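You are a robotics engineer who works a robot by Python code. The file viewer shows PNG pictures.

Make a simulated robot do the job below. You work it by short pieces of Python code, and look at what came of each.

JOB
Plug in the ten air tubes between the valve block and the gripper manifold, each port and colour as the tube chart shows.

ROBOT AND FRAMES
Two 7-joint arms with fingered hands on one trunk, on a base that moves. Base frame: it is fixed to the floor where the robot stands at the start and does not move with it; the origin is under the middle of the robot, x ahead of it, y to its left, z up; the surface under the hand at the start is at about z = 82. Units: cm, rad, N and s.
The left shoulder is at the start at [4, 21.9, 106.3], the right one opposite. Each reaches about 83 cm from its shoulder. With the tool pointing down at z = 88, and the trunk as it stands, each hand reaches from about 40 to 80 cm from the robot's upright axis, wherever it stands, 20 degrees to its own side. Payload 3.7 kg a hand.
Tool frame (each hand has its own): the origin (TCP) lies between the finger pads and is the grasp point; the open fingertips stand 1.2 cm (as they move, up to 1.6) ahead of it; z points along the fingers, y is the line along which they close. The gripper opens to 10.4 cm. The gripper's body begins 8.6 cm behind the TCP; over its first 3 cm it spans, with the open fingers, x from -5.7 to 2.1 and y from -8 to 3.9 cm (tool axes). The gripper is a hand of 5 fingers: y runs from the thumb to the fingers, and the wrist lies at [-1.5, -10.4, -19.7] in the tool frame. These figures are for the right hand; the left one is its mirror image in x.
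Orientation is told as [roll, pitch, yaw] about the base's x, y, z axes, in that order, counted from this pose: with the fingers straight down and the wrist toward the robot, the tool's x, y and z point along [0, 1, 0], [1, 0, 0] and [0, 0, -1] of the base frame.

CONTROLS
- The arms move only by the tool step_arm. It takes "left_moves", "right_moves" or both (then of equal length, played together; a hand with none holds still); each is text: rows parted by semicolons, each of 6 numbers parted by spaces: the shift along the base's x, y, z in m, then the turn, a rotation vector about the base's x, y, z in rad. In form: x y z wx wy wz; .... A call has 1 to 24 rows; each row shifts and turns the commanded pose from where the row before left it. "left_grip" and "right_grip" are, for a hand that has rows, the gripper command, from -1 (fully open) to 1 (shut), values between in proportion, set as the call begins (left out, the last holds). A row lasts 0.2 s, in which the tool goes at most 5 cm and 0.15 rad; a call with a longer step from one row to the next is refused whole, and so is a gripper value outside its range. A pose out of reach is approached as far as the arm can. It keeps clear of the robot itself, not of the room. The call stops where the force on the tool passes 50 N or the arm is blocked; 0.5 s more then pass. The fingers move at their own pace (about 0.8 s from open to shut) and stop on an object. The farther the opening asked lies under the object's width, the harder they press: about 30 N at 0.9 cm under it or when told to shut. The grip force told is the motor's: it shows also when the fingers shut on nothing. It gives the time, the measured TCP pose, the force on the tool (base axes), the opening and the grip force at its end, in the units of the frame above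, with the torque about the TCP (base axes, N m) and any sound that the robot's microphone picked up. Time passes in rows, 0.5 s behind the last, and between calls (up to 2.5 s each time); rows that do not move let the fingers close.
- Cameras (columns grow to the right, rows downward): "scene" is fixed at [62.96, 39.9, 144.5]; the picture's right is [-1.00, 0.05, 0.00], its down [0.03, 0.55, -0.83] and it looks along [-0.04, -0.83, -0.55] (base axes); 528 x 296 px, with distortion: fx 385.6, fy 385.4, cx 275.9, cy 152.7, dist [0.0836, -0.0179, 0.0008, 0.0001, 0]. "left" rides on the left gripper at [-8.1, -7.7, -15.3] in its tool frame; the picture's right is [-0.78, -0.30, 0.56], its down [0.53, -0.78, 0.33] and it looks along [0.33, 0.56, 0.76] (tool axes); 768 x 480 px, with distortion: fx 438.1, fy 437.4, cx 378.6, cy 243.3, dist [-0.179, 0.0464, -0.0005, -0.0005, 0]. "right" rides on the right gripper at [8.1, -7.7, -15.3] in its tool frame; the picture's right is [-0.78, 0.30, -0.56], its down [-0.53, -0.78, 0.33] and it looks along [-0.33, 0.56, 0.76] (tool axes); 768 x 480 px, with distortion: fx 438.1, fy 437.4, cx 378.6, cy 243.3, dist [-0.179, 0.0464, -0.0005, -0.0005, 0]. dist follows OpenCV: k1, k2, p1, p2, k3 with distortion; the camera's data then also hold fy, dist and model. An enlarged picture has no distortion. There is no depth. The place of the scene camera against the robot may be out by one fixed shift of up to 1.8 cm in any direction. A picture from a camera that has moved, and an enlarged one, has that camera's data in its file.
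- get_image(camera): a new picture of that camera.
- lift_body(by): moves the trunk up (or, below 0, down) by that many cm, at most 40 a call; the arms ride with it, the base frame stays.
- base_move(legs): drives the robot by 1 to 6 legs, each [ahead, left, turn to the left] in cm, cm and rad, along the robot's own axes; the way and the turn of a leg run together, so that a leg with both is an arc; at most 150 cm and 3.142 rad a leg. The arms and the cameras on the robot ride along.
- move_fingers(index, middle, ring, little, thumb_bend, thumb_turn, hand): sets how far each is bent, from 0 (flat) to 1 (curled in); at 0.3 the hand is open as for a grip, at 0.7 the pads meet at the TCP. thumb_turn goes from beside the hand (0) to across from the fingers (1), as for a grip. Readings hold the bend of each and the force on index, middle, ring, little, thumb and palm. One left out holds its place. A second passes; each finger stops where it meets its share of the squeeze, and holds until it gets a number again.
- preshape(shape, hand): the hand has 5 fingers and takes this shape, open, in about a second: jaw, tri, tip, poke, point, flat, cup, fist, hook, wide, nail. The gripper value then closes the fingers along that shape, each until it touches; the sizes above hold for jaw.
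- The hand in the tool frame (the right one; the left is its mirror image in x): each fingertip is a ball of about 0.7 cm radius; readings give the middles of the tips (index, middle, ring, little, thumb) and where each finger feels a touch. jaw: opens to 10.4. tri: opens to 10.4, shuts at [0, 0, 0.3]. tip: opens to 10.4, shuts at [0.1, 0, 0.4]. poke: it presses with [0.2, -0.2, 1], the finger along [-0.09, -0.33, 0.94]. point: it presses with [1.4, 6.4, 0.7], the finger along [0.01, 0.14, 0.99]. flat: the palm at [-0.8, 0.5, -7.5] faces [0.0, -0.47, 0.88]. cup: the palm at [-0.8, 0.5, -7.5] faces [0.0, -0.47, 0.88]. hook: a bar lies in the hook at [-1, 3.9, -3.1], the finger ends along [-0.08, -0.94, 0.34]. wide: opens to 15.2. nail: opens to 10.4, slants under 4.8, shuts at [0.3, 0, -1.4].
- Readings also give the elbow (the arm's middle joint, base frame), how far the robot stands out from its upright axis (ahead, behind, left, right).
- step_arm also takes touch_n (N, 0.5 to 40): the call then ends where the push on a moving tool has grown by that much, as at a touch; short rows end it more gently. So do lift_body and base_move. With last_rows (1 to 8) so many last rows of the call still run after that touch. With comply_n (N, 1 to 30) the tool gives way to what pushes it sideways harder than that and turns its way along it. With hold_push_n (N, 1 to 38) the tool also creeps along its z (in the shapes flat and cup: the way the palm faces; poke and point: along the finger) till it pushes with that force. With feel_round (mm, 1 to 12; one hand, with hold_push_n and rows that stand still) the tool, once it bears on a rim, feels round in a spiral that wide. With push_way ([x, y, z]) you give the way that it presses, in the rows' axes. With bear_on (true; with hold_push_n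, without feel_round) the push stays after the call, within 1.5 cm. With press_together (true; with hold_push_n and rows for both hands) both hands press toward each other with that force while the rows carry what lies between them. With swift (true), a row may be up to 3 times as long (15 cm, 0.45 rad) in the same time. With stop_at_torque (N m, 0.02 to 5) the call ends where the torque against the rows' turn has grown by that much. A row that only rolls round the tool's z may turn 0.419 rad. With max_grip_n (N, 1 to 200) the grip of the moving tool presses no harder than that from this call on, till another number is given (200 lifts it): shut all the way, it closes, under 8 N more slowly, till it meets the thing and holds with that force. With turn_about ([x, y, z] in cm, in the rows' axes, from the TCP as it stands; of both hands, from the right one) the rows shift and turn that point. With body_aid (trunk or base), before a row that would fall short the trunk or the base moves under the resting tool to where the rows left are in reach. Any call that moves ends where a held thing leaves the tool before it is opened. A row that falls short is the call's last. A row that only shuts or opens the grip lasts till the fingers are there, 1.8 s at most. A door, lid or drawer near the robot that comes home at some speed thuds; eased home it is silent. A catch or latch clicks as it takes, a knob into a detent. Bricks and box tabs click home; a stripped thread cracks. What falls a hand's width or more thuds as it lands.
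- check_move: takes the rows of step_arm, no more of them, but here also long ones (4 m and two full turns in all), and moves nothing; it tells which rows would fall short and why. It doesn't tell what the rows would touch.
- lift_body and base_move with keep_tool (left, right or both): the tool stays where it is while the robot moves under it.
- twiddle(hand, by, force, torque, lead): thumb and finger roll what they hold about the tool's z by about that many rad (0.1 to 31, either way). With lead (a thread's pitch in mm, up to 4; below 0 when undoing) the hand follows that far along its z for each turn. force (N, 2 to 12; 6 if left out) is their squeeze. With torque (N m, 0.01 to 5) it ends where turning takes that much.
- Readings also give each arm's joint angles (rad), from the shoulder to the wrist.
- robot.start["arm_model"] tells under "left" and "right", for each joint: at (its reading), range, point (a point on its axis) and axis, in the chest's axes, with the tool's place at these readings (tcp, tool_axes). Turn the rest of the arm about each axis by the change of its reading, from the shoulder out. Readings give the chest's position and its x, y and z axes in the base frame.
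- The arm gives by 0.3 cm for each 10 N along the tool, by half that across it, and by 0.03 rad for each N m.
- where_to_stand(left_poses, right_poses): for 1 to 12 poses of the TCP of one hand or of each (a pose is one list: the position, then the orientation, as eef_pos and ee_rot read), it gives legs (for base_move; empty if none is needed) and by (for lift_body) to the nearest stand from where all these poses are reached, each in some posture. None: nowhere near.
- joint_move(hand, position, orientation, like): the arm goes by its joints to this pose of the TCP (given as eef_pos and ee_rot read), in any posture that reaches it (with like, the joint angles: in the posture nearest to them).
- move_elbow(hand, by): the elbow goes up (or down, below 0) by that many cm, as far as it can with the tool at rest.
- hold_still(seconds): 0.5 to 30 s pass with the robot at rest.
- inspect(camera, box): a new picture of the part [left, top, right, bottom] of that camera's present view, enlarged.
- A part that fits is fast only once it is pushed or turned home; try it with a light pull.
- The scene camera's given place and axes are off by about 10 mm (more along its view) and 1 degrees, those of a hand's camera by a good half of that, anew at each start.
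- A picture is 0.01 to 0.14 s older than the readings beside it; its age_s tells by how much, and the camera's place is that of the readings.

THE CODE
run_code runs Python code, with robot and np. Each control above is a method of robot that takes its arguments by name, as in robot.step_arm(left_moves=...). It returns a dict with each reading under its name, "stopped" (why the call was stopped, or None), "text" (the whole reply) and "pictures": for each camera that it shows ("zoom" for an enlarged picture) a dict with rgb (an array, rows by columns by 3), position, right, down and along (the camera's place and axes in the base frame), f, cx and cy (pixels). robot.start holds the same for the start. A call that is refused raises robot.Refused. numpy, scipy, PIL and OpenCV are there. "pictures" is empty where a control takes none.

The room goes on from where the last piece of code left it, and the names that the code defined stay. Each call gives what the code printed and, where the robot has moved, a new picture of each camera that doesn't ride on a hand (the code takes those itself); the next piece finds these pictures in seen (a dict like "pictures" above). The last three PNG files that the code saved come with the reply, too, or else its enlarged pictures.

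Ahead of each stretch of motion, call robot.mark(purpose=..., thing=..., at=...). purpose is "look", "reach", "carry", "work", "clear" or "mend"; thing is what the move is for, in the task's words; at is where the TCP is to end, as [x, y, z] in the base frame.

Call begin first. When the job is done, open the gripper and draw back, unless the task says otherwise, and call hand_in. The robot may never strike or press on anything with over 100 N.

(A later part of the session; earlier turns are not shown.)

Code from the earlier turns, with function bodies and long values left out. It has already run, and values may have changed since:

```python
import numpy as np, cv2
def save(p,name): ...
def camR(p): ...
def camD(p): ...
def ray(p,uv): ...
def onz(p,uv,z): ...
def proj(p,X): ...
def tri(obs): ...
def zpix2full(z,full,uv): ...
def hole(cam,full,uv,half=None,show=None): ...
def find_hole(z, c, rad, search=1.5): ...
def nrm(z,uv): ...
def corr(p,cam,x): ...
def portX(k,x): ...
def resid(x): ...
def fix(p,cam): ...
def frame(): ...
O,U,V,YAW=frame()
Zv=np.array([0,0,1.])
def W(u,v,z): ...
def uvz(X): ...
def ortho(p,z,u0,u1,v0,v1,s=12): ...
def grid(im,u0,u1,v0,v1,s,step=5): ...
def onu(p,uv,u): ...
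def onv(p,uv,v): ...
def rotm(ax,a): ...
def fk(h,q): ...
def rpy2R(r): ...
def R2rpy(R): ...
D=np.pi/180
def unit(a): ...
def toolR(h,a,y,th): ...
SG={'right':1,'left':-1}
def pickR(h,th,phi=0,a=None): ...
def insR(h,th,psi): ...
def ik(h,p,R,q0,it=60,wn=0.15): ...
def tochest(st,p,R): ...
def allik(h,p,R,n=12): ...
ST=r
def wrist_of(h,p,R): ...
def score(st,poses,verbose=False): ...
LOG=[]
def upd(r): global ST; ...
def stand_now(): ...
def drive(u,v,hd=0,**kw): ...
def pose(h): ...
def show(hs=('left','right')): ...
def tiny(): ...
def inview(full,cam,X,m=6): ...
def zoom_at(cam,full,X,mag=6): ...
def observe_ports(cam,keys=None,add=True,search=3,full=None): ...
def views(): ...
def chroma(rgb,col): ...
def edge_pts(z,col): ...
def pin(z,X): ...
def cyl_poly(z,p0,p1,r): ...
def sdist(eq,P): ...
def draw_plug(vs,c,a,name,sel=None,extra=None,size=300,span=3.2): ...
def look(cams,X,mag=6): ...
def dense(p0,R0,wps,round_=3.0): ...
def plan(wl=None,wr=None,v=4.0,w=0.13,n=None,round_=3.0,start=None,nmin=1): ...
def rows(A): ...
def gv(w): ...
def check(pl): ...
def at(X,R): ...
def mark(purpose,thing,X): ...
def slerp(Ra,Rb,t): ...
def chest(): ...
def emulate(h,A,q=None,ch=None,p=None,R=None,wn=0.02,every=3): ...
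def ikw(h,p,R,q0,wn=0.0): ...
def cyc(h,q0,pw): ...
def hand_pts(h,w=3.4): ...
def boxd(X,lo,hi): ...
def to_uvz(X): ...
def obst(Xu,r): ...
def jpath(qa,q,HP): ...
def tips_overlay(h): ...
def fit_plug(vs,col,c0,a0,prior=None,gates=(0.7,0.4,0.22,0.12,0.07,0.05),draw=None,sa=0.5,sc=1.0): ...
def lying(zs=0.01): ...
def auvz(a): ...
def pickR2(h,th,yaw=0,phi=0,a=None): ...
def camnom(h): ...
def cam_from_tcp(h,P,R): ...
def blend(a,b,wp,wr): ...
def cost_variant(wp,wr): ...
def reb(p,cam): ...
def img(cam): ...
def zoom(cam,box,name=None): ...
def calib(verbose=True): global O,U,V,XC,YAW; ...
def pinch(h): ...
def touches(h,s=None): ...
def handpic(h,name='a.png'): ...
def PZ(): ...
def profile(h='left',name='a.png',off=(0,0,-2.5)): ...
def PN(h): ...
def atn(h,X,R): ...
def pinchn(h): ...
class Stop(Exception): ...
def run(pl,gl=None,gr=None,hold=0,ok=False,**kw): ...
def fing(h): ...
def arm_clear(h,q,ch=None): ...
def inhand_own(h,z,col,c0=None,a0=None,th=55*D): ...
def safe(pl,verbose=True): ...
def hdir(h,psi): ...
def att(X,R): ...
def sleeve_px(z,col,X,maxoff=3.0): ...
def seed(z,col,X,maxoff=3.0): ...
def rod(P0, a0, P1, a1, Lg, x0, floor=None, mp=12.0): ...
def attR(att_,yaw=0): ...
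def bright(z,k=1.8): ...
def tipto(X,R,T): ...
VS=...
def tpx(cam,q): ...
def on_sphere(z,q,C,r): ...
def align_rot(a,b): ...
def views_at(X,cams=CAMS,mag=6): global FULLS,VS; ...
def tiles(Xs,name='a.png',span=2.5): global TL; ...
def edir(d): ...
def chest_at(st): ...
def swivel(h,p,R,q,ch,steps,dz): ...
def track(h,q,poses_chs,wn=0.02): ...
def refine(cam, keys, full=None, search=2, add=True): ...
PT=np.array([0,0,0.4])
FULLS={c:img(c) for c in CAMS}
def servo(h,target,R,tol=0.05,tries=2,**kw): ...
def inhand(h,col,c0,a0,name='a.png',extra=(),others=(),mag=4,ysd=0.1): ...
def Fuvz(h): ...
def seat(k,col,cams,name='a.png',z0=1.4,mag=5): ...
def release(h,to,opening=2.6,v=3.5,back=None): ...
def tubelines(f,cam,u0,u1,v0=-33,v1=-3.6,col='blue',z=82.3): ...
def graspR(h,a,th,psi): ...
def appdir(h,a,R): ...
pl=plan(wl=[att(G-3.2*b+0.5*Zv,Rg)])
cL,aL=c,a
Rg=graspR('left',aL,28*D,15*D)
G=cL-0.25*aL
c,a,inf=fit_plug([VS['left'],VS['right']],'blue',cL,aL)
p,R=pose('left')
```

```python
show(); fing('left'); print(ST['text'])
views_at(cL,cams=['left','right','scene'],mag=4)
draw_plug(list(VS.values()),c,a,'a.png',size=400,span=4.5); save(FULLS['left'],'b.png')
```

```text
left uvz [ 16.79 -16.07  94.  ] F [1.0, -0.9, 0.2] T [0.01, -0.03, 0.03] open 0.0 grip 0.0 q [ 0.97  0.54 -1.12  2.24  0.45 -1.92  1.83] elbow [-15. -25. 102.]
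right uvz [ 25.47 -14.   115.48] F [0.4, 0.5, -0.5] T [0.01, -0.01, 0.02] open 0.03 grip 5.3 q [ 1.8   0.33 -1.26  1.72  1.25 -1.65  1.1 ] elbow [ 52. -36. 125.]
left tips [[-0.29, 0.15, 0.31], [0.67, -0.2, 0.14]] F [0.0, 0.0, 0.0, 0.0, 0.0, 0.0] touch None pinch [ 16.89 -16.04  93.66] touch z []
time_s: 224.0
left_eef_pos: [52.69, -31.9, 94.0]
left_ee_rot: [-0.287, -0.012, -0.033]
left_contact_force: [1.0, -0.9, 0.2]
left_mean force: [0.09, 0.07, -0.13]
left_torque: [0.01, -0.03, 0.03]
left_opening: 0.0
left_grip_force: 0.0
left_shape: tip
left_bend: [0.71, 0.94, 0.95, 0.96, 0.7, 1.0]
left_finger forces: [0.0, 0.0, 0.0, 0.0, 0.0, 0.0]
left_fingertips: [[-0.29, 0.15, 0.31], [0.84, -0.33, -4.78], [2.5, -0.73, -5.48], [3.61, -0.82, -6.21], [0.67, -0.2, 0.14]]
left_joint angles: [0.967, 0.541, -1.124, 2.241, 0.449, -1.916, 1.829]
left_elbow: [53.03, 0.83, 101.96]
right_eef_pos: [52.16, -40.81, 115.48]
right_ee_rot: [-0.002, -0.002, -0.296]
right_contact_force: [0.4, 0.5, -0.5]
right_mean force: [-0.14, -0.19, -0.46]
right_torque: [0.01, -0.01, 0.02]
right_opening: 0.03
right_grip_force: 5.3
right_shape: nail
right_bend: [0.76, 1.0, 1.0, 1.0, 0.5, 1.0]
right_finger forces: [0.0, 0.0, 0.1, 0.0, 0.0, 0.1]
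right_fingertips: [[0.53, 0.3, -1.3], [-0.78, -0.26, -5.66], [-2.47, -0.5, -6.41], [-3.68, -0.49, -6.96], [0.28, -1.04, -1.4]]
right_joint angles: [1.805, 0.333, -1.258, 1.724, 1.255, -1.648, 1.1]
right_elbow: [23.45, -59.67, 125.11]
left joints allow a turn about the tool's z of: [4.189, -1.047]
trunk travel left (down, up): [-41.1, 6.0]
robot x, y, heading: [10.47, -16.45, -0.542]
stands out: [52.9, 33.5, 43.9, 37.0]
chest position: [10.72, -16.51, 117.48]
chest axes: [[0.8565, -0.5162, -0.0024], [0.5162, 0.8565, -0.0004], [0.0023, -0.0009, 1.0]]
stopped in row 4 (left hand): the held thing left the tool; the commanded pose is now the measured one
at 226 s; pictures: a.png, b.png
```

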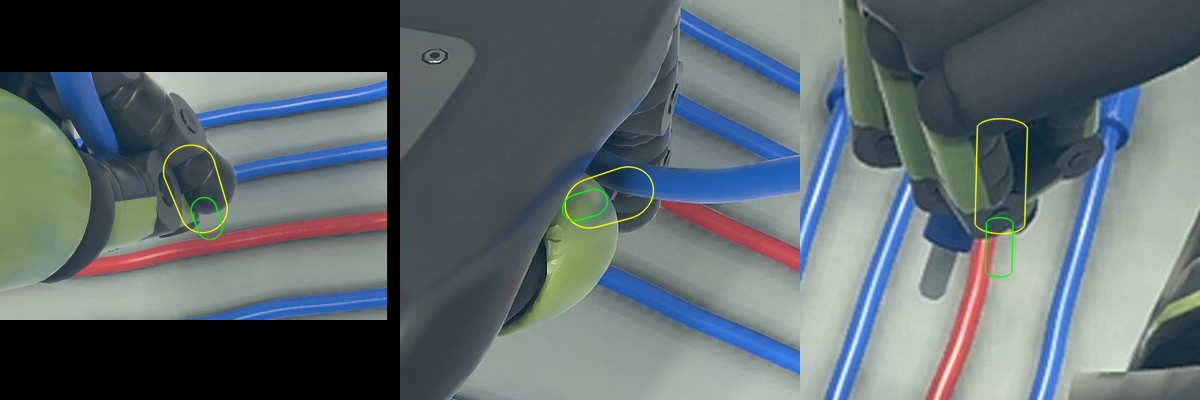

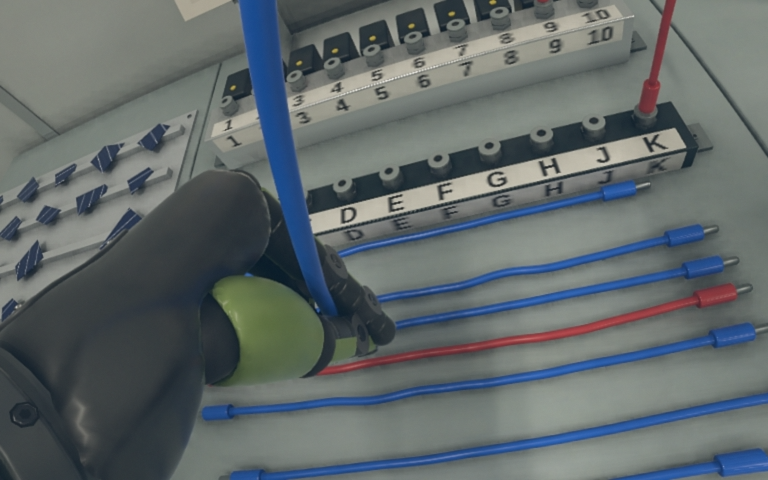

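```python
import linecache
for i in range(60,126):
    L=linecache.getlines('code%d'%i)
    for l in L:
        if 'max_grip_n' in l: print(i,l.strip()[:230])
last=None
for r in LOG:
    for h in ('left','right'):
        if r.get(h+'_shape')=='tip' and r.get(h+'_grip_force',0)>3 :
            t=np.array(r[h+'_fingertips']); key=(h,round(r[h+'_opening'],1),round(r[h+'_grip_force']/4))
            if key!=last: print(r['time_s'],h,r[h+'_opening'],r[h+'_grip_force'],t[0],t[4],r[h+'_finger forces'],r.get(h+'_touch'))
            last=key
```

```text
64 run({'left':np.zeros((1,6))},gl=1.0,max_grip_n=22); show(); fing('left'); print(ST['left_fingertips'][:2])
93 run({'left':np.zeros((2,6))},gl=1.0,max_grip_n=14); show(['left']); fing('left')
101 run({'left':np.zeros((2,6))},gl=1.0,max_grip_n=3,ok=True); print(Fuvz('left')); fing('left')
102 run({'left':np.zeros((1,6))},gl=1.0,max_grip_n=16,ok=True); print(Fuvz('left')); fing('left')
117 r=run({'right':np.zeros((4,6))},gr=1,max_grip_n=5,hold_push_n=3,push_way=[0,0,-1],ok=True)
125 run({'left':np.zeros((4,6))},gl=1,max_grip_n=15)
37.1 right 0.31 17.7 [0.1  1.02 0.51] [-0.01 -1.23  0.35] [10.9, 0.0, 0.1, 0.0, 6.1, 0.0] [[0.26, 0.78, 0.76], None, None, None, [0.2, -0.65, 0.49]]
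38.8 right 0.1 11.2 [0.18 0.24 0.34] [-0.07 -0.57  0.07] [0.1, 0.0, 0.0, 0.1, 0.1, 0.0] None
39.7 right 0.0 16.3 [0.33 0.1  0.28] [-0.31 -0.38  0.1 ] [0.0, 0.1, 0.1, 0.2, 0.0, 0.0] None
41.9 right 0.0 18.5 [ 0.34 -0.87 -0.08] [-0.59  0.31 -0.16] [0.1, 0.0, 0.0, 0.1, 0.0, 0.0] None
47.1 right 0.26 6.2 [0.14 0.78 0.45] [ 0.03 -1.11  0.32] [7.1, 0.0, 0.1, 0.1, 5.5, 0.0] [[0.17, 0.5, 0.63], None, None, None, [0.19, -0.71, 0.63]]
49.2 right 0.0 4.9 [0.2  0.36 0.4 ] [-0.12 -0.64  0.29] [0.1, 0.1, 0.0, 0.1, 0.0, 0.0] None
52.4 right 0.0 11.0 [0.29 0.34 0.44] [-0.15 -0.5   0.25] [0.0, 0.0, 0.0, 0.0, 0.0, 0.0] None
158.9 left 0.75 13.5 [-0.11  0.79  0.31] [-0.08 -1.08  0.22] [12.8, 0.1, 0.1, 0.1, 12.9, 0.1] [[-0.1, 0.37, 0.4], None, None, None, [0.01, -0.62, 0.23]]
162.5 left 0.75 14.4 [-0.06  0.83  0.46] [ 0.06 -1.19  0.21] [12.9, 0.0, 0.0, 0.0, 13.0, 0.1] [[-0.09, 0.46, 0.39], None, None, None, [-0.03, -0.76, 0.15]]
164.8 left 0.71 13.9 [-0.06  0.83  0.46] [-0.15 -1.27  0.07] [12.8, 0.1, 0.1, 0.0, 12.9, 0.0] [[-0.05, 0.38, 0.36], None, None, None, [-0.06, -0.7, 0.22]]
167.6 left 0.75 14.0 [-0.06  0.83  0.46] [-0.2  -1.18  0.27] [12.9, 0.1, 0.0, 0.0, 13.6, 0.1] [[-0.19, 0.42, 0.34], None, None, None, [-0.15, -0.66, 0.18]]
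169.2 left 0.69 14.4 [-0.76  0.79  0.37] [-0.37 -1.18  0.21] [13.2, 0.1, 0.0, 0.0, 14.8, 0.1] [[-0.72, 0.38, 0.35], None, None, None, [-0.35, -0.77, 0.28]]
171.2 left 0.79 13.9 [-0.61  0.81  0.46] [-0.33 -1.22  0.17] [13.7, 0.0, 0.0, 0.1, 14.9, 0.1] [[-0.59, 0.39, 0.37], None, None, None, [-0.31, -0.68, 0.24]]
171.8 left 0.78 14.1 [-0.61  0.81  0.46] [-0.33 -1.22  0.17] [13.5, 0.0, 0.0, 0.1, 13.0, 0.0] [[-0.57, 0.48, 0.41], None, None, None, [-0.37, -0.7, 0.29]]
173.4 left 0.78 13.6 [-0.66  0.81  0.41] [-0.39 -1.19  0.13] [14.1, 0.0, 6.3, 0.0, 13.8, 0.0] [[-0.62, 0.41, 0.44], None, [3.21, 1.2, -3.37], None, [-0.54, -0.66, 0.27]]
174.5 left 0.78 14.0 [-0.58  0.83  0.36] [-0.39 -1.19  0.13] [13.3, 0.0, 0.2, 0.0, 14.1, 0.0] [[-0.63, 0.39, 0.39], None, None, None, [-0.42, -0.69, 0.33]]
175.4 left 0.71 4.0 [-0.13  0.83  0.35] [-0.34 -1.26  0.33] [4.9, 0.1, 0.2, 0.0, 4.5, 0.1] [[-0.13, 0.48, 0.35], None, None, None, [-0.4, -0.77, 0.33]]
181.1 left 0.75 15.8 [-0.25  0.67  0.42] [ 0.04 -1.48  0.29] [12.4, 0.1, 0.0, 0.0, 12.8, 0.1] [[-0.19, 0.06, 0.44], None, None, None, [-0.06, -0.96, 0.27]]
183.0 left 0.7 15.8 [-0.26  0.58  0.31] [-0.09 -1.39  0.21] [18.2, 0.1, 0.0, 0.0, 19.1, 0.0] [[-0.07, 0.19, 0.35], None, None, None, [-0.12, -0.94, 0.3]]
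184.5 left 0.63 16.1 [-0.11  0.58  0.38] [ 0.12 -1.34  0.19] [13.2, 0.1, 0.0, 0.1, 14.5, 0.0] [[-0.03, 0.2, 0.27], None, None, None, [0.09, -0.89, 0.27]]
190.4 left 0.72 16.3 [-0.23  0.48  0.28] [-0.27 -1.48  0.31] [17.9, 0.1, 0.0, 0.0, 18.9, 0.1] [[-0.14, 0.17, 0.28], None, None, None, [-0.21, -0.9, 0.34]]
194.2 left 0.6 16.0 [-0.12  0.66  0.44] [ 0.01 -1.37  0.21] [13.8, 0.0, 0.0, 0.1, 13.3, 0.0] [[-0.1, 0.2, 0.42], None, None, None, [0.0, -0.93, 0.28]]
at 226 s; pictures: none, as the robot has not moved
```

```python
mark('mend','left plug of the blue tube for 10-H',pose('left')[0])
run({'left':np.zeros((5,6))},gl=gv(2.4),ok=True)
show(); fing('left')
views_at(cL,cams=['left','right','scene'],mag=4)
c,a,inf=fit_plug([VS['left'],VS['right']],'blue',cL,aL); print(uvz(c).round(2),auvz(a).round(2),inf)
p,R=pose('left'); print('tool',(R.T@(c-p)).round(2),(R.T@a).round(2))
t=np.array(ST['left_fingertips'])
draw_plug(list(VS.values()),c,a,'a.png',size=500,extra=[p+R@t[0],p+R@t[4],p+R@PT,c-0.25*a])
```

```text
left uvz [ 16.78 -16.07  94.01] F [-0.1, 0.1, -0.6] T [-0.03, 0.03, 0.03] open 2.68 grip 0.0 q [ 0.97  0.54 -1.12  2.24  0.45 -1.92  1.83] elbow [-15. -25. 102.]
right uvz [ 25.47 -14.   115.48] F [-0.8, -0.4, 0.0] T [0.0, 0.0, 0.03] open 0.03 grip 4.5 q [ 1.8   0.33 -1.26  1.72  1.25 -1.65  1.1 ] elbow [ 52. -36. 125.]
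left tips [[-0.15, 1.9, 0.36], [0.03, -1.99, 0.24]] F [0.1, 0.0, 0.1, 0.0, 0.0, 0.0] touch None pinch [ 16.88 -16.04  93.67] touch z []
[ 16.57 -16.14  93.56] [-0.21 -0.05 -0.98] {'n': [118, 76], 'rms': [0.011, 0.026], 'sd_tip': 0.079}
tool [ 0.34 -0.02  0.37] [ 0.49 -0.01  0.87]
at 228 s; pictures: scene, a.png
```

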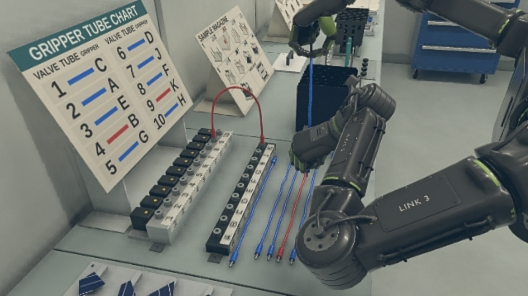

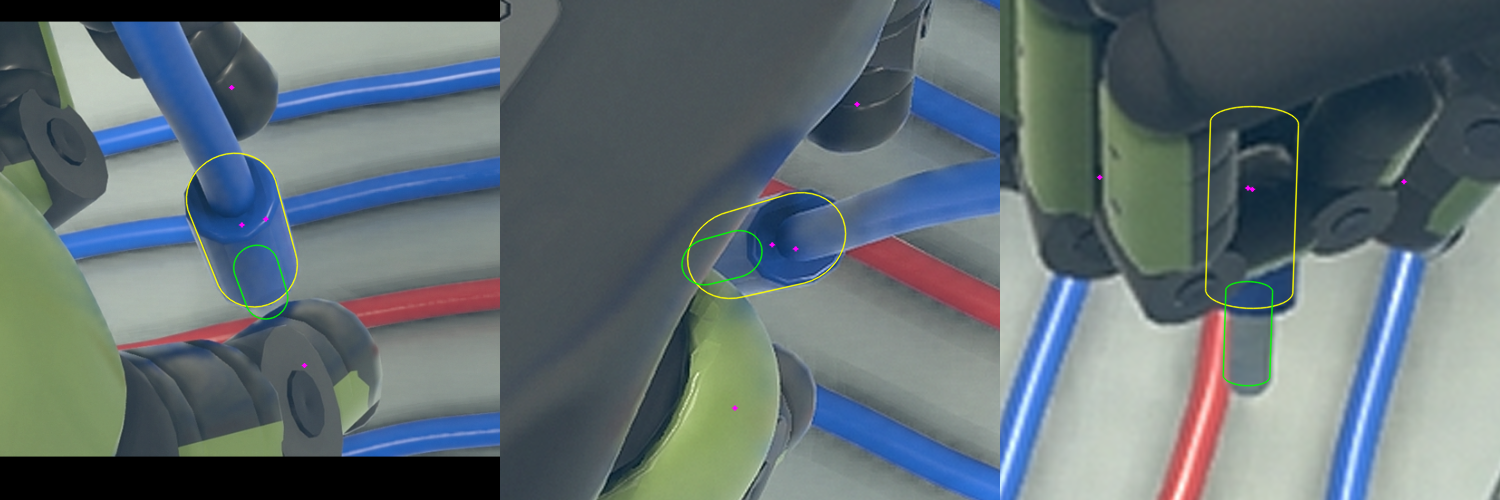

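```python
cL,aL=c,a
b=appdir('left',aL,Rg); G=cL-0.2*aL-0.12*b
run(plan(wl=[att(G,Rg)],v=1.0,nmin=2),hold=2)
views_at(cL,cams=['left','right'],mag=4)
c,a,inf=fit_plug([VS['left'],VS['right']],'blue',cL,aL); p,R=pose('left'); d=c-(p+R@PT); print('axial',(d@a).round(2),'cross',(d@b).round(2),'y',(d@R[:,1]).round(2),inf)
if abs(d@b-0.1)<0.12:
    run({'left':np.zeros((1,6))},gl=1,max_grip_n=4,ok=True)
    show(['left']); fing('left')
    cL,aL=inhand('left','blue',c,a,others=('right','scene'),mag=4)
```

```text
axial 0.16 cross 0.28 y -0.09 {'n': [113, 59], 'rms': [0.013, 0.029], 'sd_tip': 0.087}
at 229 s; pictures: scene, 688_zoom.png, 689_zoom.png
```

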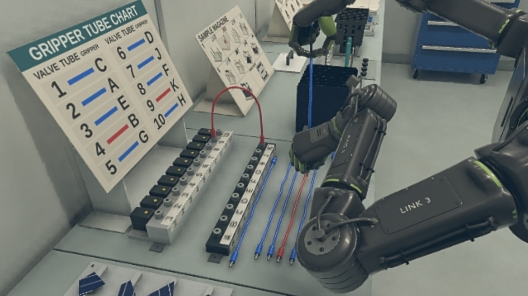

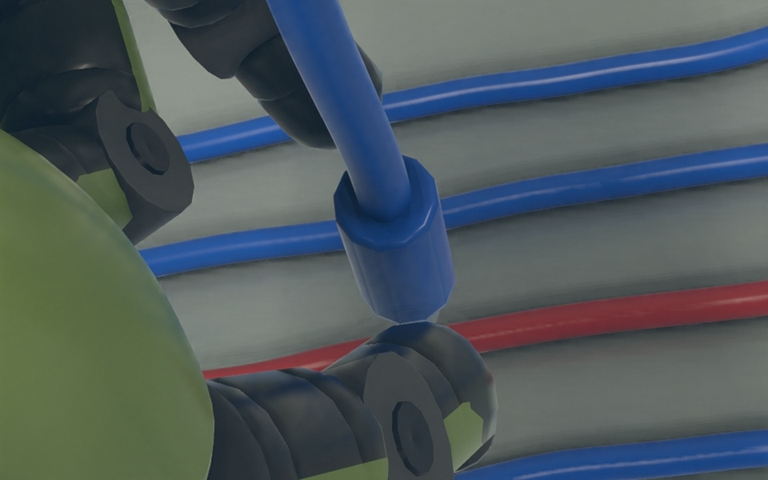

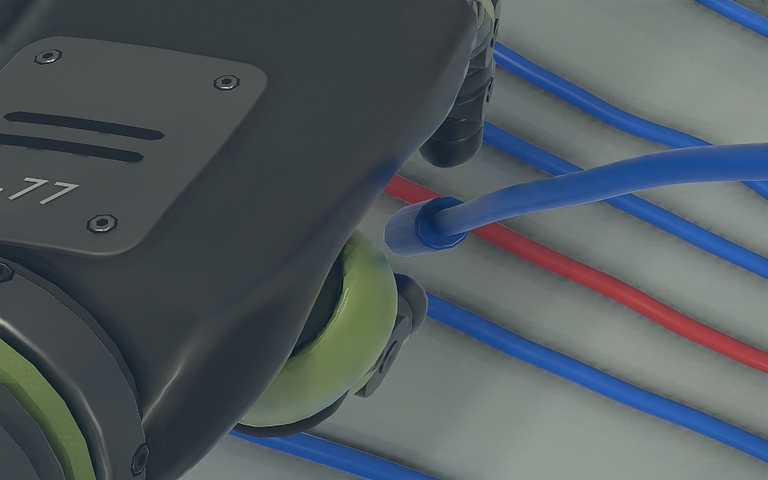

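```python
views_at(cL,cams=['left','right'],mag=4)
c,a,inf=fit_plug([VS['left'],VS['right']],'blue',c,a); p,R=pose('left'); d=c-(p+R@PT); print('axial',(d@a).round(2),'cross',(d@b).round(2),'y',(d@R[:,1]).round(2),inf)
run(plan(wl=[(p+(d@b-0.08)*b,R)],n=1),hold=1)
run({'left':np.zeros((1,6))},gl=1,max_grip_n=4,ok=True)
show(['left']); fing('left')
cL,aL=inhand('left','blue',c,a,others=('right','scene'),mag=4)
```

```text
axial 0.18 cross 0.28 y -0.09 {'n': [114, 52], 'rms': [0.011, 0.028], 'sd_tip': 0.088}
left uvz [ 16.55 -16.13  94.13] F [-0.2, 0.9, 0.1] T [-0.02, 0.01, 0.0] open 0.48 grip 3.1 q [ 0.96  0.55 -1.12  2.25  0.45 -1.91  1.83] elbow [-15. -25. 102.]
left tips [[-0.09, 1.07, 0.41], [0.01, -1.0, 0.33]] F [2.6, 0.0, 0.0, 0.0, 2.7, 0.1] touch [[-0.32, 0.61, 0.51], None, None, None, [-0.18, -0.42, 0.37]] pinch [ 16.65 -16.1   93.8 ] touch z [np.float64(93.74), np.float64(93.82)]
left c [ 17.   -15.95  93.55] a [-0.2  -0.08 -0.98] tip [ 16.59 -16.12  91.5 ] | tool c [-0.29  0.05  0.69] axial 0.16 cross 0.38 theta 29.2 skew -2.4 {'n': [68, 76, 0], 'rms': [0.02, 0.02, 0], 'sd_tip': 0.1}
at 231 s; pictures: scene, a.png
```

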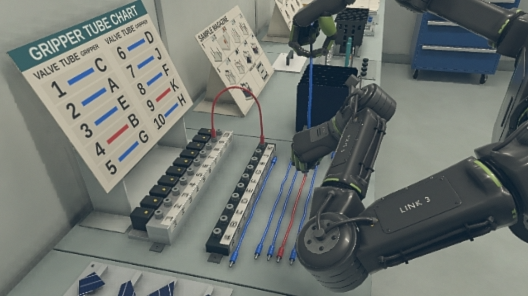

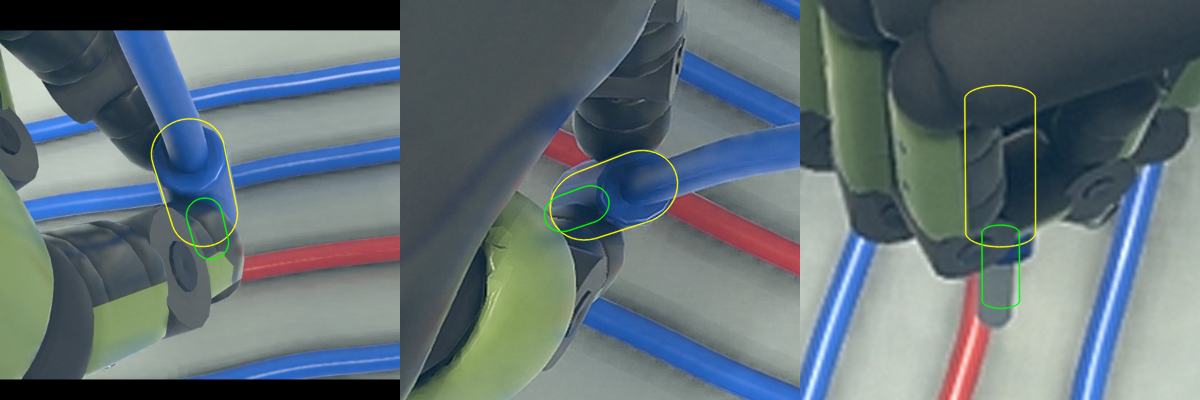

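```python
upd(robot.hold_still(seconds=0.5)); show(['left']); fing('left')
c,a=inhand('left','blue',cL,aL,others=('right','scene'),mag=4)
handpic('left','b.png')
```

```text
left uvz [ 16.55 -16.13  94.13] F [-0.4, -0.1, 0.1] T [0.02, 0.0, 0.0] open 0.43 grip 3.0 q [ 0.96  0.55 -1.12  2.25  0.45 -1.91  1.83] elbow [-15. -25. 102.]
left tips [[-0.09, 1.07, 0.41], [0.01, -1.0, 0.33]] F [2.6, 0.1, 0.0, 0.0, 2.8, 0.0] touch [[-0.27, 0.6, 0.48], None, None, None, [-0.2, -0.37, 0.53]] pinch [ 16.65 -16.1   93.8 ] touch z [np.float64(93.76), np.float64(93.68)]
left c [ 17.01 -15.92  93.54] a [-0.19 -0.07 -0.98] tip [ 16.6  -16.07  91.48] | tool c [-0.31  0.08  0.72] axial 0.17 cross 0.4 theta 29.0 skew -1.9 {'n': [65, 82, 0], 'rms': [0.02, 0.024, 0], 'sd_tip': 0.101}
at 231 s; pictures: scene, a.png, b.png
```

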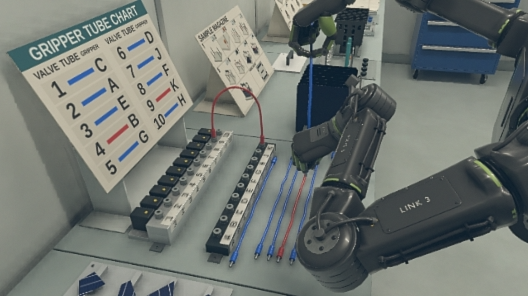

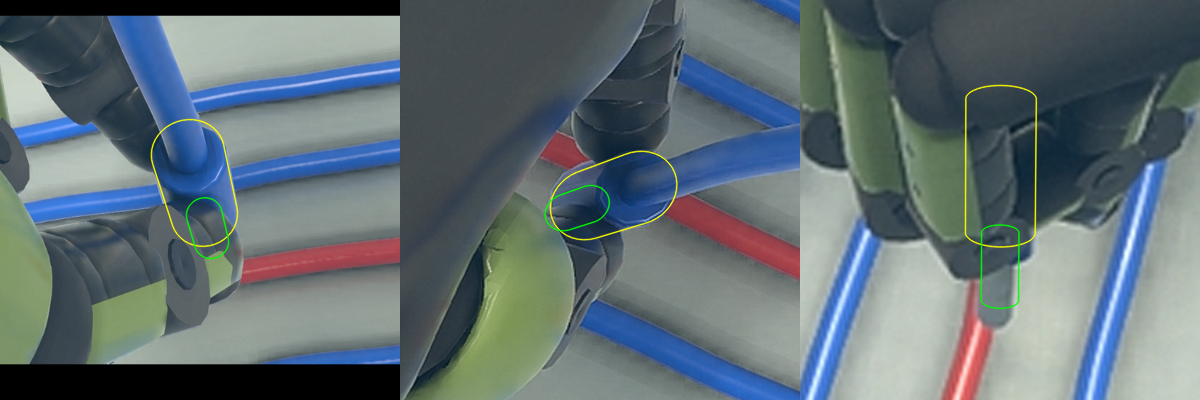

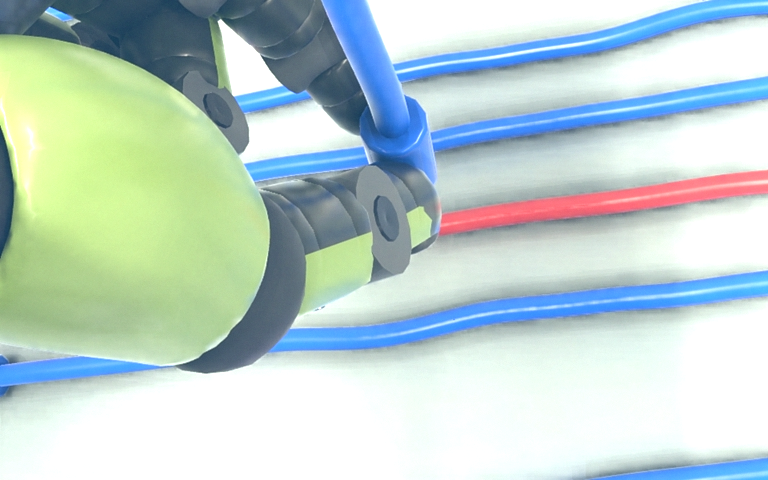

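```python
last=None
for r in LOG:
    for h in ('left','right'):
        if r.get(h+'_shape')=='tri':
            t=np.array(r[h+'_fingertips']); key=(h,round(r[h+'_opening'],1),round(r[h+'_grip_force']/4),str(r.get(h+'_touch'))[:6])
            if key!=last: print(r['time_s'],h,r[h+'_opening'],r[h+'_grip_force'],t[0],t[1],t[4],r[h+'_finger forces'],r.get(h+'_touch'))
            last=key
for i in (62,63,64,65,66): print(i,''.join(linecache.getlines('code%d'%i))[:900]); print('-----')
```

```text
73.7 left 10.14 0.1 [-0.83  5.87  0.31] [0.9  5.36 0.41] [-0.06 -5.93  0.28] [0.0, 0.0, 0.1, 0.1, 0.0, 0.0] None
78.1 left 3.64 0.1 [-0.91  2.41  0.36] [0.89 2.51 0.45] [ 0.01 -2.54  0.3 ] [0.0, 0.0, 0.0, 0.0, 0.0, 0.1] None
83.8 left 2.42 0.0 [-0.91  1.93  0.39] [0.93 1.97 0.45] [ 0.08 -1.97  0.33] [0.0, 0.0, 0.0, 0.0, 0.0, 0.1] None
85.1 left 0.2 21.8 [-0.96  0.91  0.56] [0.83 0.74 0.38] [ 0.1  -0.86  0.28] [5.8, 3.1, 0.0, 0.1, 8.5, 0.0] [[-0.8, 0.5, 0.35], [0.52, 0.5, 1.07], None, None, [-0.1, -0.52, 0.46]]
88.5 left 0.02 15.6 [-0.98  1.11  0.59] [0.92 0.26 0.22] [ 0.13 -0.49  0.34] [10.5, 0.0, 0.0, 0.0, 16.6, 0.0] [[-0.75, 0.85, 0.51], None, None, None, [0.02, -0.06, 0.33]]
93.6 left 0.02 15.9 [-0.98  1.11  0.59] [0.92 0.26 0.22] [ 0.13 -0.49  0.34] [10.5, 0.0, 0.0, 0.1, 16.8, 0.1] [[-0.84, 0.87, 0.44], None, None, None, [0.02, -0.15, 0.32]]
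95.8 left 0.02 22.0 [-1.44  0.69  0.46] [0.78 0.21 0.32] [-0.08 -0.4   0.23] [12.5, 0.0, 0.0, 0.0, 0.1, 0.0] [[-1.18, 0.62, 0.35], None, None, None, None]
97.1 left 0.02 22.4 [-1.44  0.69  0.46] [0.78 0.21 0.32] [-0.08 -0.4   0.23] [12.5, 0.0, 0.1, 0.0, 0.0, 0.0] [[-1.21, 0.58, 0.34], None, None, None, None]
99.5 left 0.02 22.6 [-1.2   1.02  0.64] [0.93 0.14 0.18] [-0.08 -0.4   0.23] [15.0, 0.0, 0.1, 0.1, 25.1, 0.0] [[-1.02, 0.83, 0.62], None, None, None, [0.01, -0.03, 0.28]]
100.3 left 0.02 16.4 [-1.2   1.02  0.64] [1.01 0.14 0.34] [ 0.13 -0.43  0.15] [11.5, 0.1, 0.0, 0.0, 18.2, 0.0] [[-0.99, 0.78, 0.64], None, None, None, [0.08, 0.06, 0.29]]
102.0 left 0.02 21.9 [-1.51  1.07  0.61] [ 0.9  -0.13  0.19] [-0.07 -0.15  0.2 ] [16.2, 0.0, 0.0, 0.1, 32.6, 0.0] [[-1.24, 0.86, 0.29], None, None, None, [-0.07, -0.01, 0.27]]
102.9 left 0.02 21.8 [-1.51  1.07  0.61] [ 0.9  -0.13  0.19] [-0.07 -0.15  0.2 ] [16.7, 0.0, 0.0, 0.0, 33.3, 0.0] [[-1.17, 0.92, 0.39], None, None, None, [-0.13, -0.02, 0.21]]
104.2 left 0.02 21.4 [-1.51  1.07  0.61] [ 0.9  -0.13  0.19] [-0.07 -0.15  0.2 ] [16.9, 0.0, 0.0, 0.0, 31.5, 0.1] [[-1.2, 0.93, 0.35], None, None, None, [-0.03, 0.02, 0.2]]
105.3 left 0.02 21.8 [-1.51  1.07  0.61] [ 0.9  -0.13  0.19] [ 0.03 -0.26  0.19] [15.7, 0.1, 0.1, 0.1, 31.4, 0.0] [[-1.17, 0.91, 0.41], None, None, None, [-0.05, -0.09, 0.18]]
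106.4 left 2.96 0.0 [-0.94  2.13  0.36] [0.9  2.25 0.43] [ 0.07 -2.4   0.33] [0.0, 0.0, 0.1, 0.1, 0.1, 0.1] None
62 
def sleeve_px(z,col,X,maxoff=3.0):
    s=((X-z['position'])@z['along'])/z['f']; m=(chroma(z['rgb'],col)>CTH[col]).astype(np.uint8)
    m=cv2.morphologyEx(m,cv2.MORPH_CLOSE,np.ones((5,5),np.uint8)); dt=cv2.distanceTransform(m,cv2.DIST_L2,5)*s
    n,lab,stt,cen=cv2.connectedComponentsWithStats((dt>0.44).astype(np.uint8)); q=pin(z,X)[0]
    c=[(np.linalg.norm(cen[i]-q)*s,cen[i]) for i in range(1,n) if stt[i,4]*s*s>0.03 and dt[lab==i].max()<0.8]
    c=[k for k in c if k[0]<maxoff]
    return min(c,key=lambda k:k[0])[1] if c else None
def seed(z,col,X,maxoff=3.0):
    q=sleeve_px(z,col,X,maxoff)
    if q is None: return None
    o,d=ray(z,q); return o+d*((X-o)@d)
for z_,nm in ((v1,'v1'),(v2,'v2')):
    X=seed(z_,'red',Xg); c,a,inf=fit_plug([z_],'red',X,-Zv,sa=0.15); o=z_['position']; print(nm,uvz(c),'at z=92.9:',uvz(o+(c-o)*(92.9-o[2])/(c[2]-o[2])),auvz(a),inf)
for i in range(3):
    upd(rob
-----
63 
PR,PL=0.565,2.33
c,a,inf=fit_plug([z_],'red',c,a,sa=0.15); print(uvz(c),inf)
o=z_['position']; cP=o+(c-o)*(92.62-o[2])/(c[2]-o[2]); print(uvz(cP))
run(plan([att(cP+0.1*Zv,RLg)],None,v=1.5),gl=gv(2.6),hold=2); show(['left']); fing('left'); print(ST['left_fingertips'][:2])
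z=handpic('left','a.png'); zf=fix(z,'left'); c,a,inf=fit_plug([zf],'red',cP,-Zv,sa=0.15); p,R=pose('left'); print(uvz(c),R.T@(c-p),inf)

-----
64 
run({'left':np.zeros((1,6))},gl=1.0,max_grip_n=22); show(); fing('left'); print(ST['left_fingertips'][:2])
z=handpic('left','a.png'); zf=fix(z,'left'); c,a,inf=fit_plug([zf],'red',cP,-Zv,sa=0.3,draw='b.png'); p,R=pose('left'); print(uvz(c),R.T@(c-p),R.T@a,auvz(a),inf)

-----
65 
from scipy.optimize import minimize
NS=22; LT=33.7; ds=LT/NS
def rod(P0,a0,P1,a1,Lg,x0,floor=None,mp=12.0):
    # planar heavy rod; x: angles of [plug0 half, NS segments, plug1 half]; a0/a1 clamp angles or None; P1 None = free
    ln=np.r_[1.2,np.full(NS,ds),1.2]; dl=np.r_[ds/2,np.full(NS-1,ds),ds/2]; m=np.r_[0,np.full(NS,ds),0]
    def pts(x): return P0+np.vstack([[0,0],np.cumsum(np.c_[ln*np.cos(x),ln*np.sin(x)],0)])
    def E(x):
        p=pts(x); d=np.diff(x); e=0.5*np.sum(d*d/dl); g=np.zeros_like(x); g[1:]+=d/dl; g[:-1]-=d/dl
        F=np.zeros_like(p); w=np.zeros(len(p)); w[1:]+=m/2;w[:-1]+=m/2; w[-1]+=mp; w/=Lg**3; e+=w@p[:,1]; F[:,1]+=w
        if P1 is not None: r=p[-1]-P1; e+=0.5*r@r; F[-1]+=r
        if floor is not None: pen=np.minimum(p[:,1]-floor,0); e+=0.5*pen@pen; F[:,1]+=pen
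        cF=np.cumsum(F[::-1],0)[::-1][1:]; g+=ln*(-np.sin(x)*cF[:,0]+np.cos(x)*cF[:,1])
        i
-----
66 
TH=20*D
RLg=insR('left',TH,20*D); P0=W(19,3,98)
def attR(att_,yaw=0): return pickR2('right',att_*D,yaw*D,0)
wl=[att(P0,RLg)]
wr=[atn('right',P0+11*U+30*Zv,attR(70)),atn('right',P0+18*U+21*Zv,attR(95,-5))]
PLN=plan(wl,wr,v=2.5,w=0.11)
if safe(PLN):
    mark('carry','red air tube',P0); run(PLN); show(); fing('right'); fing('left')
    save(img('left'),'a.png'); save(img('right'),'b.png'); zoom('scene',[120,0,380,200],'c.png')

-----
at 231 s; pictures: none, as the robot has not moved
```

```python
def tcross(h,th=28*D):
    t=np.array(ST[h+'_fingertips']); tc=ST.get(h+'_touch')
    if not tc or tc[0] is None or tc[4] is None: return None
    bt=np.array([SG[h]*np.cos(th),0,np.sin(th)]); return round(float((np.array(tc[0])-t[0])@bt),2),round(float((np.array(tc[4])-t[4])@bt),2)
print(SG,tcross('left'))
for F in (6,9):
    run({'left':np.zeros((1,6))},gl=1,max_grip_n=F,ok=True); print(F,ST['left_opening'],ST['left_grip_force'],tcross('left')); fing('left')
    if ST['stopped']: break
    c,a=inhand('left','blue',c,a,others=('right',),mag=4)
    tcx=tcross('left')
    if tcx is None or np.mean(tcx)>0.33: break
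```

```text
{'right': 1, 'left': -1} (0.19, 0.28)
6 0.31 5.5 (0.19, 0.14)
left tips [[-0.09, 1.07, 0.41], [0.01, -1.0, 0.33]] F [4.3, 0.1, 0.0, 0.1, 4.6, 0.1] touch [[-0.28, 0.6, 0.46], None, None, None, [-0.13, -0.4, 0.36]] pinch [ 16.66 -16.1   93.8 ] touch z [np.float64(93.78), np.float64(93.82)]
left c [ 17.05 -15.9   93.55] a [-0.18 -0.07 -0.98] tip [ 16.67 -16.03  91.49] | tool c [-0.34  0.09  0.71] axial 0.16 cross 0.43 theta 28.3 skew -1.7 {'n': [67, 83], 'rms': [0.021, 0.02], 'sd_tip': 0.096}
9 0.31 9.3 (0.22, 0.26)
left tips [[-0.1, 0.97, 0.38], [-0.02, -0.89, 0.31]] F [8.0, 0.1, 0.0, 0.0, 8.3, 0.0] touch [[-0.25, 0.63, 0.56], None, None, None, [-0.25, -0.44, 0.43]] pinch [ 16.66 -16.1   93.8 ] touch z [np.float64(93.68), np.float64(93.79)]
left c [ 17.08 -15.89  93.5 ] a [-0.18 -0.05 -0.98] tip [ 16.7  -15.99  91.43] | tool c [-0.36  0.09  0.77] axial 0.24 cross 0.46 theta 28.0 skew -0.8 {'n': [69, 82], 'rms': [0.02, 0.021], 'sd_tip': 0.102}
at 233 s; pictures: scene, a.png
```

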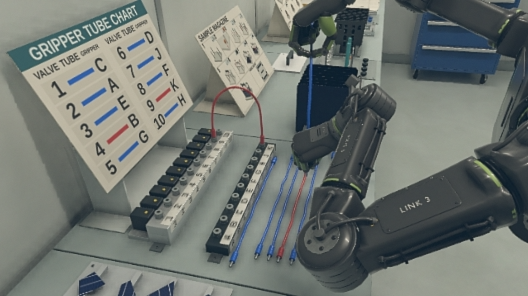

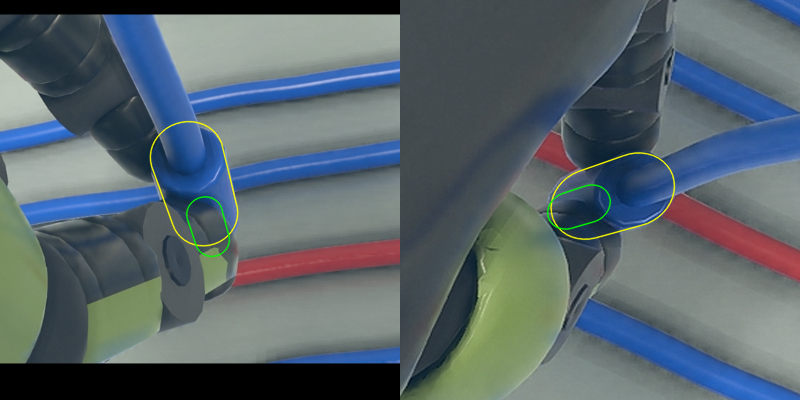

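```python
for F in (12,15):
    run({'left':np.zeros((1,6))},gl=1,max_grip_n=F,ok=True); print(F,ST['left_opening'],ST['left_grip_force'],tcross('left')); fing('left')
    if ST['stopped']: break
    c,a=inhand('left','blue',c,a,others=('right',),mag=4)
    tcx=tcross('left')
    if tcx is None or np.mean(tcx)>0.33: break
```

```text
12 0.27 11.8 (0.18, 0.19)
left tips [[-0.1, 0.97, 0.38], [-0.02, -0.89, 0.31]] F [10.1, 0.0, 0.0, 0.0, 10.4, 0.1] touch [[-0.24, 0.51, 0.5], None, None, None, [-0.18, -0.38, 0.42]] pinch [ 16.65 -16.1   93.8 ] touch z [np.float64(93.73), np.float64(93.78)]
left c [ 17.22 -15.88  93.75] a [-0.06 -0.07 -1.  ] tip [ 17.09 -16.02  91.66] | tool c [-0.57  0.07  0.58] axial 0.03 cross 0.55 theta 21.5 skew -3.7 {'n': [58, 79], 'rms': [0.027, 0.018], 'sd_tip': 0.117}
15 0.27 15.2 (0.08, 0.13)
left tips [[-0.1, 0.97, 0.38], [-0.11, -0.88, 0.29]] F [13.0, 0.0, 0.0, 0.0, 13.3, 0.0] touch [[-0.16, 0.59, 0.43], None, None, None, [-0.19, -0.39, 0.42]] pinch [ 16.66 -16.1   93.8 ] touch z [np.float64(93.77), np.float64(93.78)]
left c [ 17.24 -15.84  93.6 ] a [-0.14 -0.03 -0.99] tip [ 16.94 -15.9   91.53] | tool c [-0.54  0.1   0.72] axial 0.16 cross 0.56 theta 25.4 skew -0.1 {'n': [79, 100], 'rms': [0.025, 0.024], 'sd_tip': 0.094}
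at 234 s; pictures: scene, a.png
```

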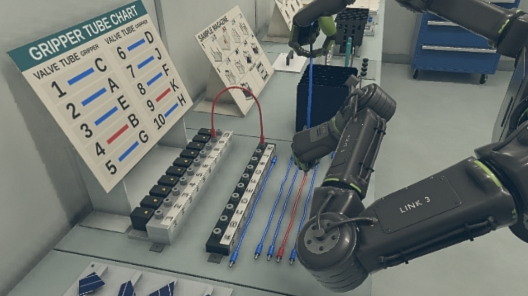

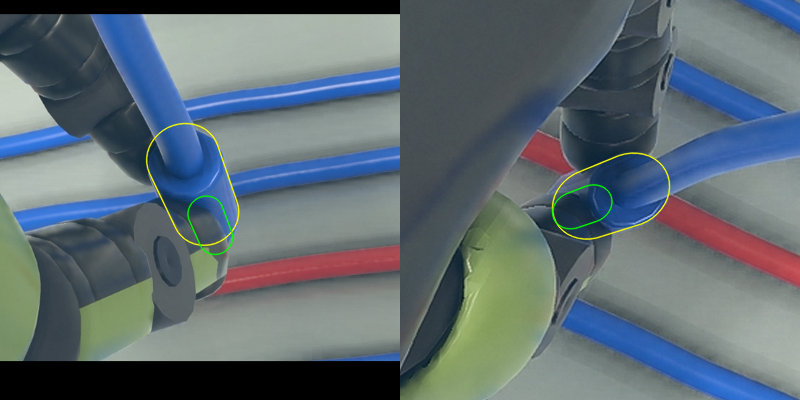

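```python
run({'left':np.zeros((4,6))},gl=gv(1.9),max_grip_n=4,ok=True)
p,R=pose('left'); run(plan(wl=[(p+0.17*b,R)],n=1),hold=3,ok=True)
show(['left']); fing('left')
views_at(cL,cams=['left','right','scene'],mag=4)
c,a,inf=fit_plug([VS['left'],VS['right']],'blue',cL-0.3*b,aL); p,R=pose('left'); d=c-(p+R@PT); print(uvz(c).round(2),'axial',(d@a).round(2),'cross',(d@b).round(2),'y',(d@R[:,1]).round(2),inf)
t=np.array(ST['left_fingertips'])
draw_plug(list(VS.values()),c,a,'a.png',size=500,extra=[p+R@t[0],p+R@t[4],p+R@PT])
```

```text
left uvz [ 16.63 -16.11  94.16] F [0.1, -0.1, -0.6] T [-0.02, -0.03, 0.0] open 1.84 grip 0.1 q [ 0.96  0.55 -1.12  2.25  0.45 -1.91  1.83] elbow [-15. -25. 102.]
left tips [[-0.02, 1.74, 0.47], [0.02, -1.82, 0.33]] F [0.0, 0.0, 0.0, 0.1, 0.1, 0.0] touch None pinch [ 16.72 -16.08  93.83] touch z []
[ 16.86 -16.14  93.52] axial 0.23 cross 0.16 y -0.1 {'n': [101, 45], 'rms': [0.018, 0.029], 'sd_tip': 0.099}
at 237 s; pictures: scene, a.png
```

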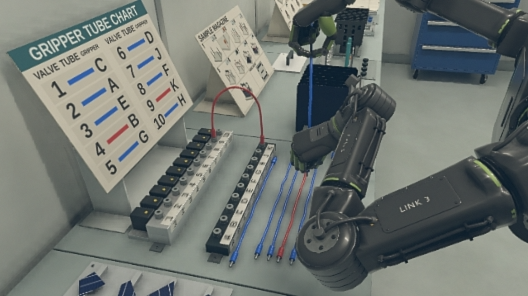

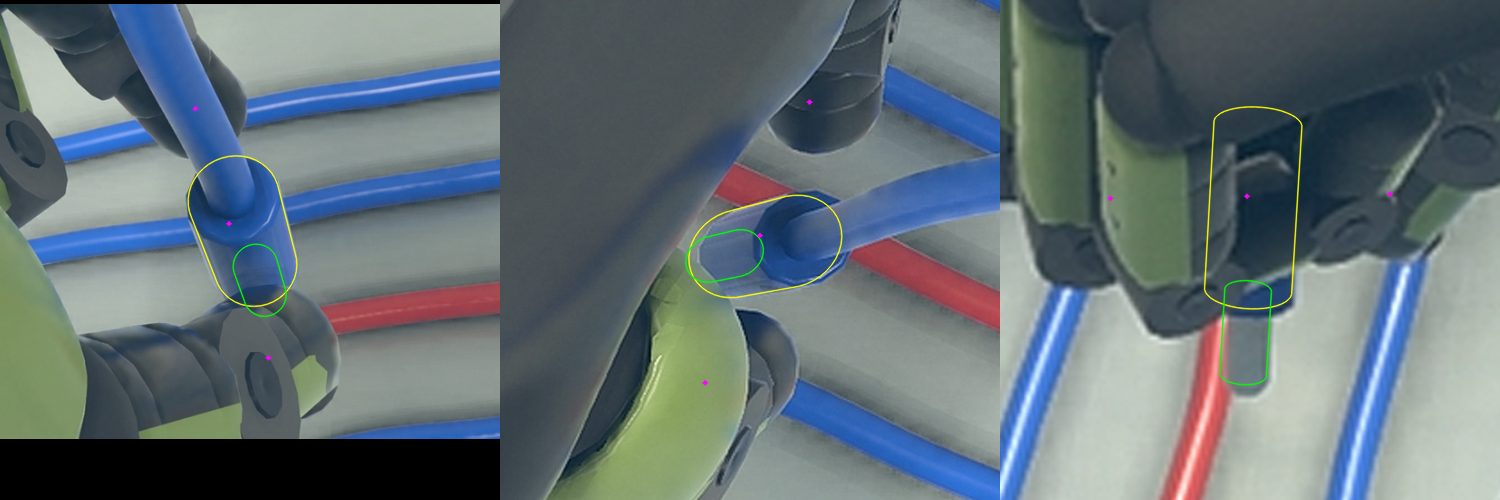

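```python
cL,aL=c,a
A=np.zeros((1,6)); A[0,:3]=0.25*b/100
run({'left':A},hold=2,ok=True)
views_at(cL,cams=['left','right'],mag=4)
c,a,inf=fit_plug([VS['left'],VS['right']],'blue',cL,aL); p,R=pose('left'); d=c-(p+R@PT); print(uvz(c).round(2),'axial',(d@a).round(2),'cross',(d@b).round(2),'y',(d@R[:,1]).round(2),inf)
run({'left':np.zeros((1,6))},gl=1,max_grip_n=4,ok=True)
show(['left']); fing('left'); print(tcross('left'))
cL,aL=inhand('left','blue',c,a,others=('right','scene'),mag=4)
```

```text
[ 16.96 -16.25  94.18] axial -0.45 cross -0.12 y -0.22 {'n': [74, 79], 'rms': [0.017, 0.015], 'sd_tip': 0.121}
left uvz [ 16.8  -16.07  94.1 ] F [-0.4, 0.2, -0.2] T [0.01, 0.04, -0.01] open 0.57 grip 3.8 q [ 0.96  0.54 -1.12  2.24  0.44 -1.91  1.83] elbow [-15. -25. 102.]
left tips [[-0.04, 0.93, 0.54], [-0.03, -1.33, 0.32]] F [3.5, 0.1, 0.0, 0.0, 3.4, 0.1] touch [[-0.05, 0.52, 0.4], None, None, None, [0.0, -0.74, 0.33]] pinch [ 16.9  -16.04  93.77] touch z [np.float64(93.74), np.float64(93.77)]
(-0.06, -0.02)
left c [ 17.01 -16.25  93.77] a [-0.04 -0.07 -1.  ] tip [ 16.93 -16.41  91.67] | tool c [-0.05 -0.23  0.36] axial -0.07 cross -0.01 theta 20.3 skew -4.2 {'n': [64, 48, 0], 'rms': [0.015, 0.026, 0], 'sd_tip': 0.245}
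at 239 s; pictures: scene, a.png
```

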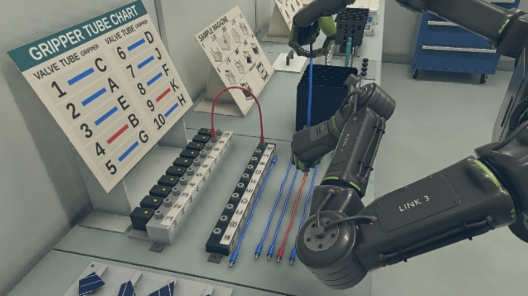

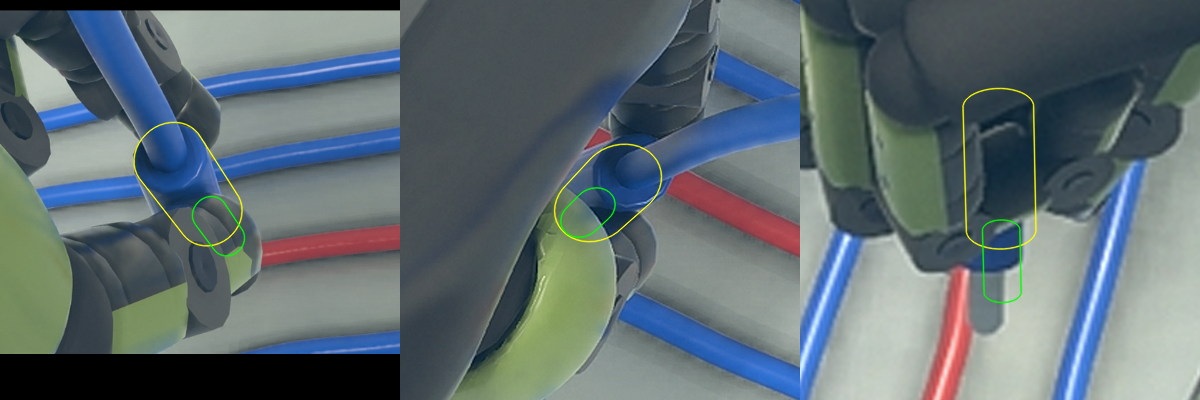

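```python
for F in (9,14):
    run({'left':np.zeros((1,6))},gl=1,max_grip_n=F,ok=True); print(F,ST['left_opening'],ST['left_grip_force'],tcross('left')); fing('left')
    if ST['stopped']: break
cL,aL=inhand('left','blue',W(16.8,-16.2,93.4),unit(-0.19*U-0.05*V-0.98*Zv),others=('right','scene'),mag=4)
```

```text
9 0.6 6.9 (-0.24, -0.27)
left tips [[-0.18, 0.83, 0.38], [-0.03, -1.15, 0.35]] F [8.2, 0.0, 0.0, 0.1, 7.8, 0.0] touch [[0.06, 0.4, 0.31], None, None, None, [0.2, -0.69, 0.2]] pinch [ 16.9  -16.04  93.77] touch z [np.float64(93.79), np.float64(93.84)]
14 0.51 6.2 (-0.1, -0.09)
left tips [[-0.02, 0.95, 0.58], [-0.02, -1.22, 0.25]] F [5.9, 0.1, 0.1, 0.1, 5.6, 0.0] touch [[-0.02, 0.59, 0.37], None, None, None, [0.06, -0.58, 0.21]] pinch [ 16.9  -16.04  93.77] touch z [np.float64(93.76), np.float64(93.87)]
left c [ 16.98 -16.12  93.27] a [ 0.    0.03 -1.  ] tip [ 16.98 -16.06  91.17] | tool c [ 0.1  -0.1   0.84] axial 0.44 cross 0.01 theta 16.5 skew 0.8 {'n': [25, 38, 14], 'rms': [0.02, 0.025, 0.014], 'sd_tip': 0.07}
at 240 s; pictures: scene, a.png
```

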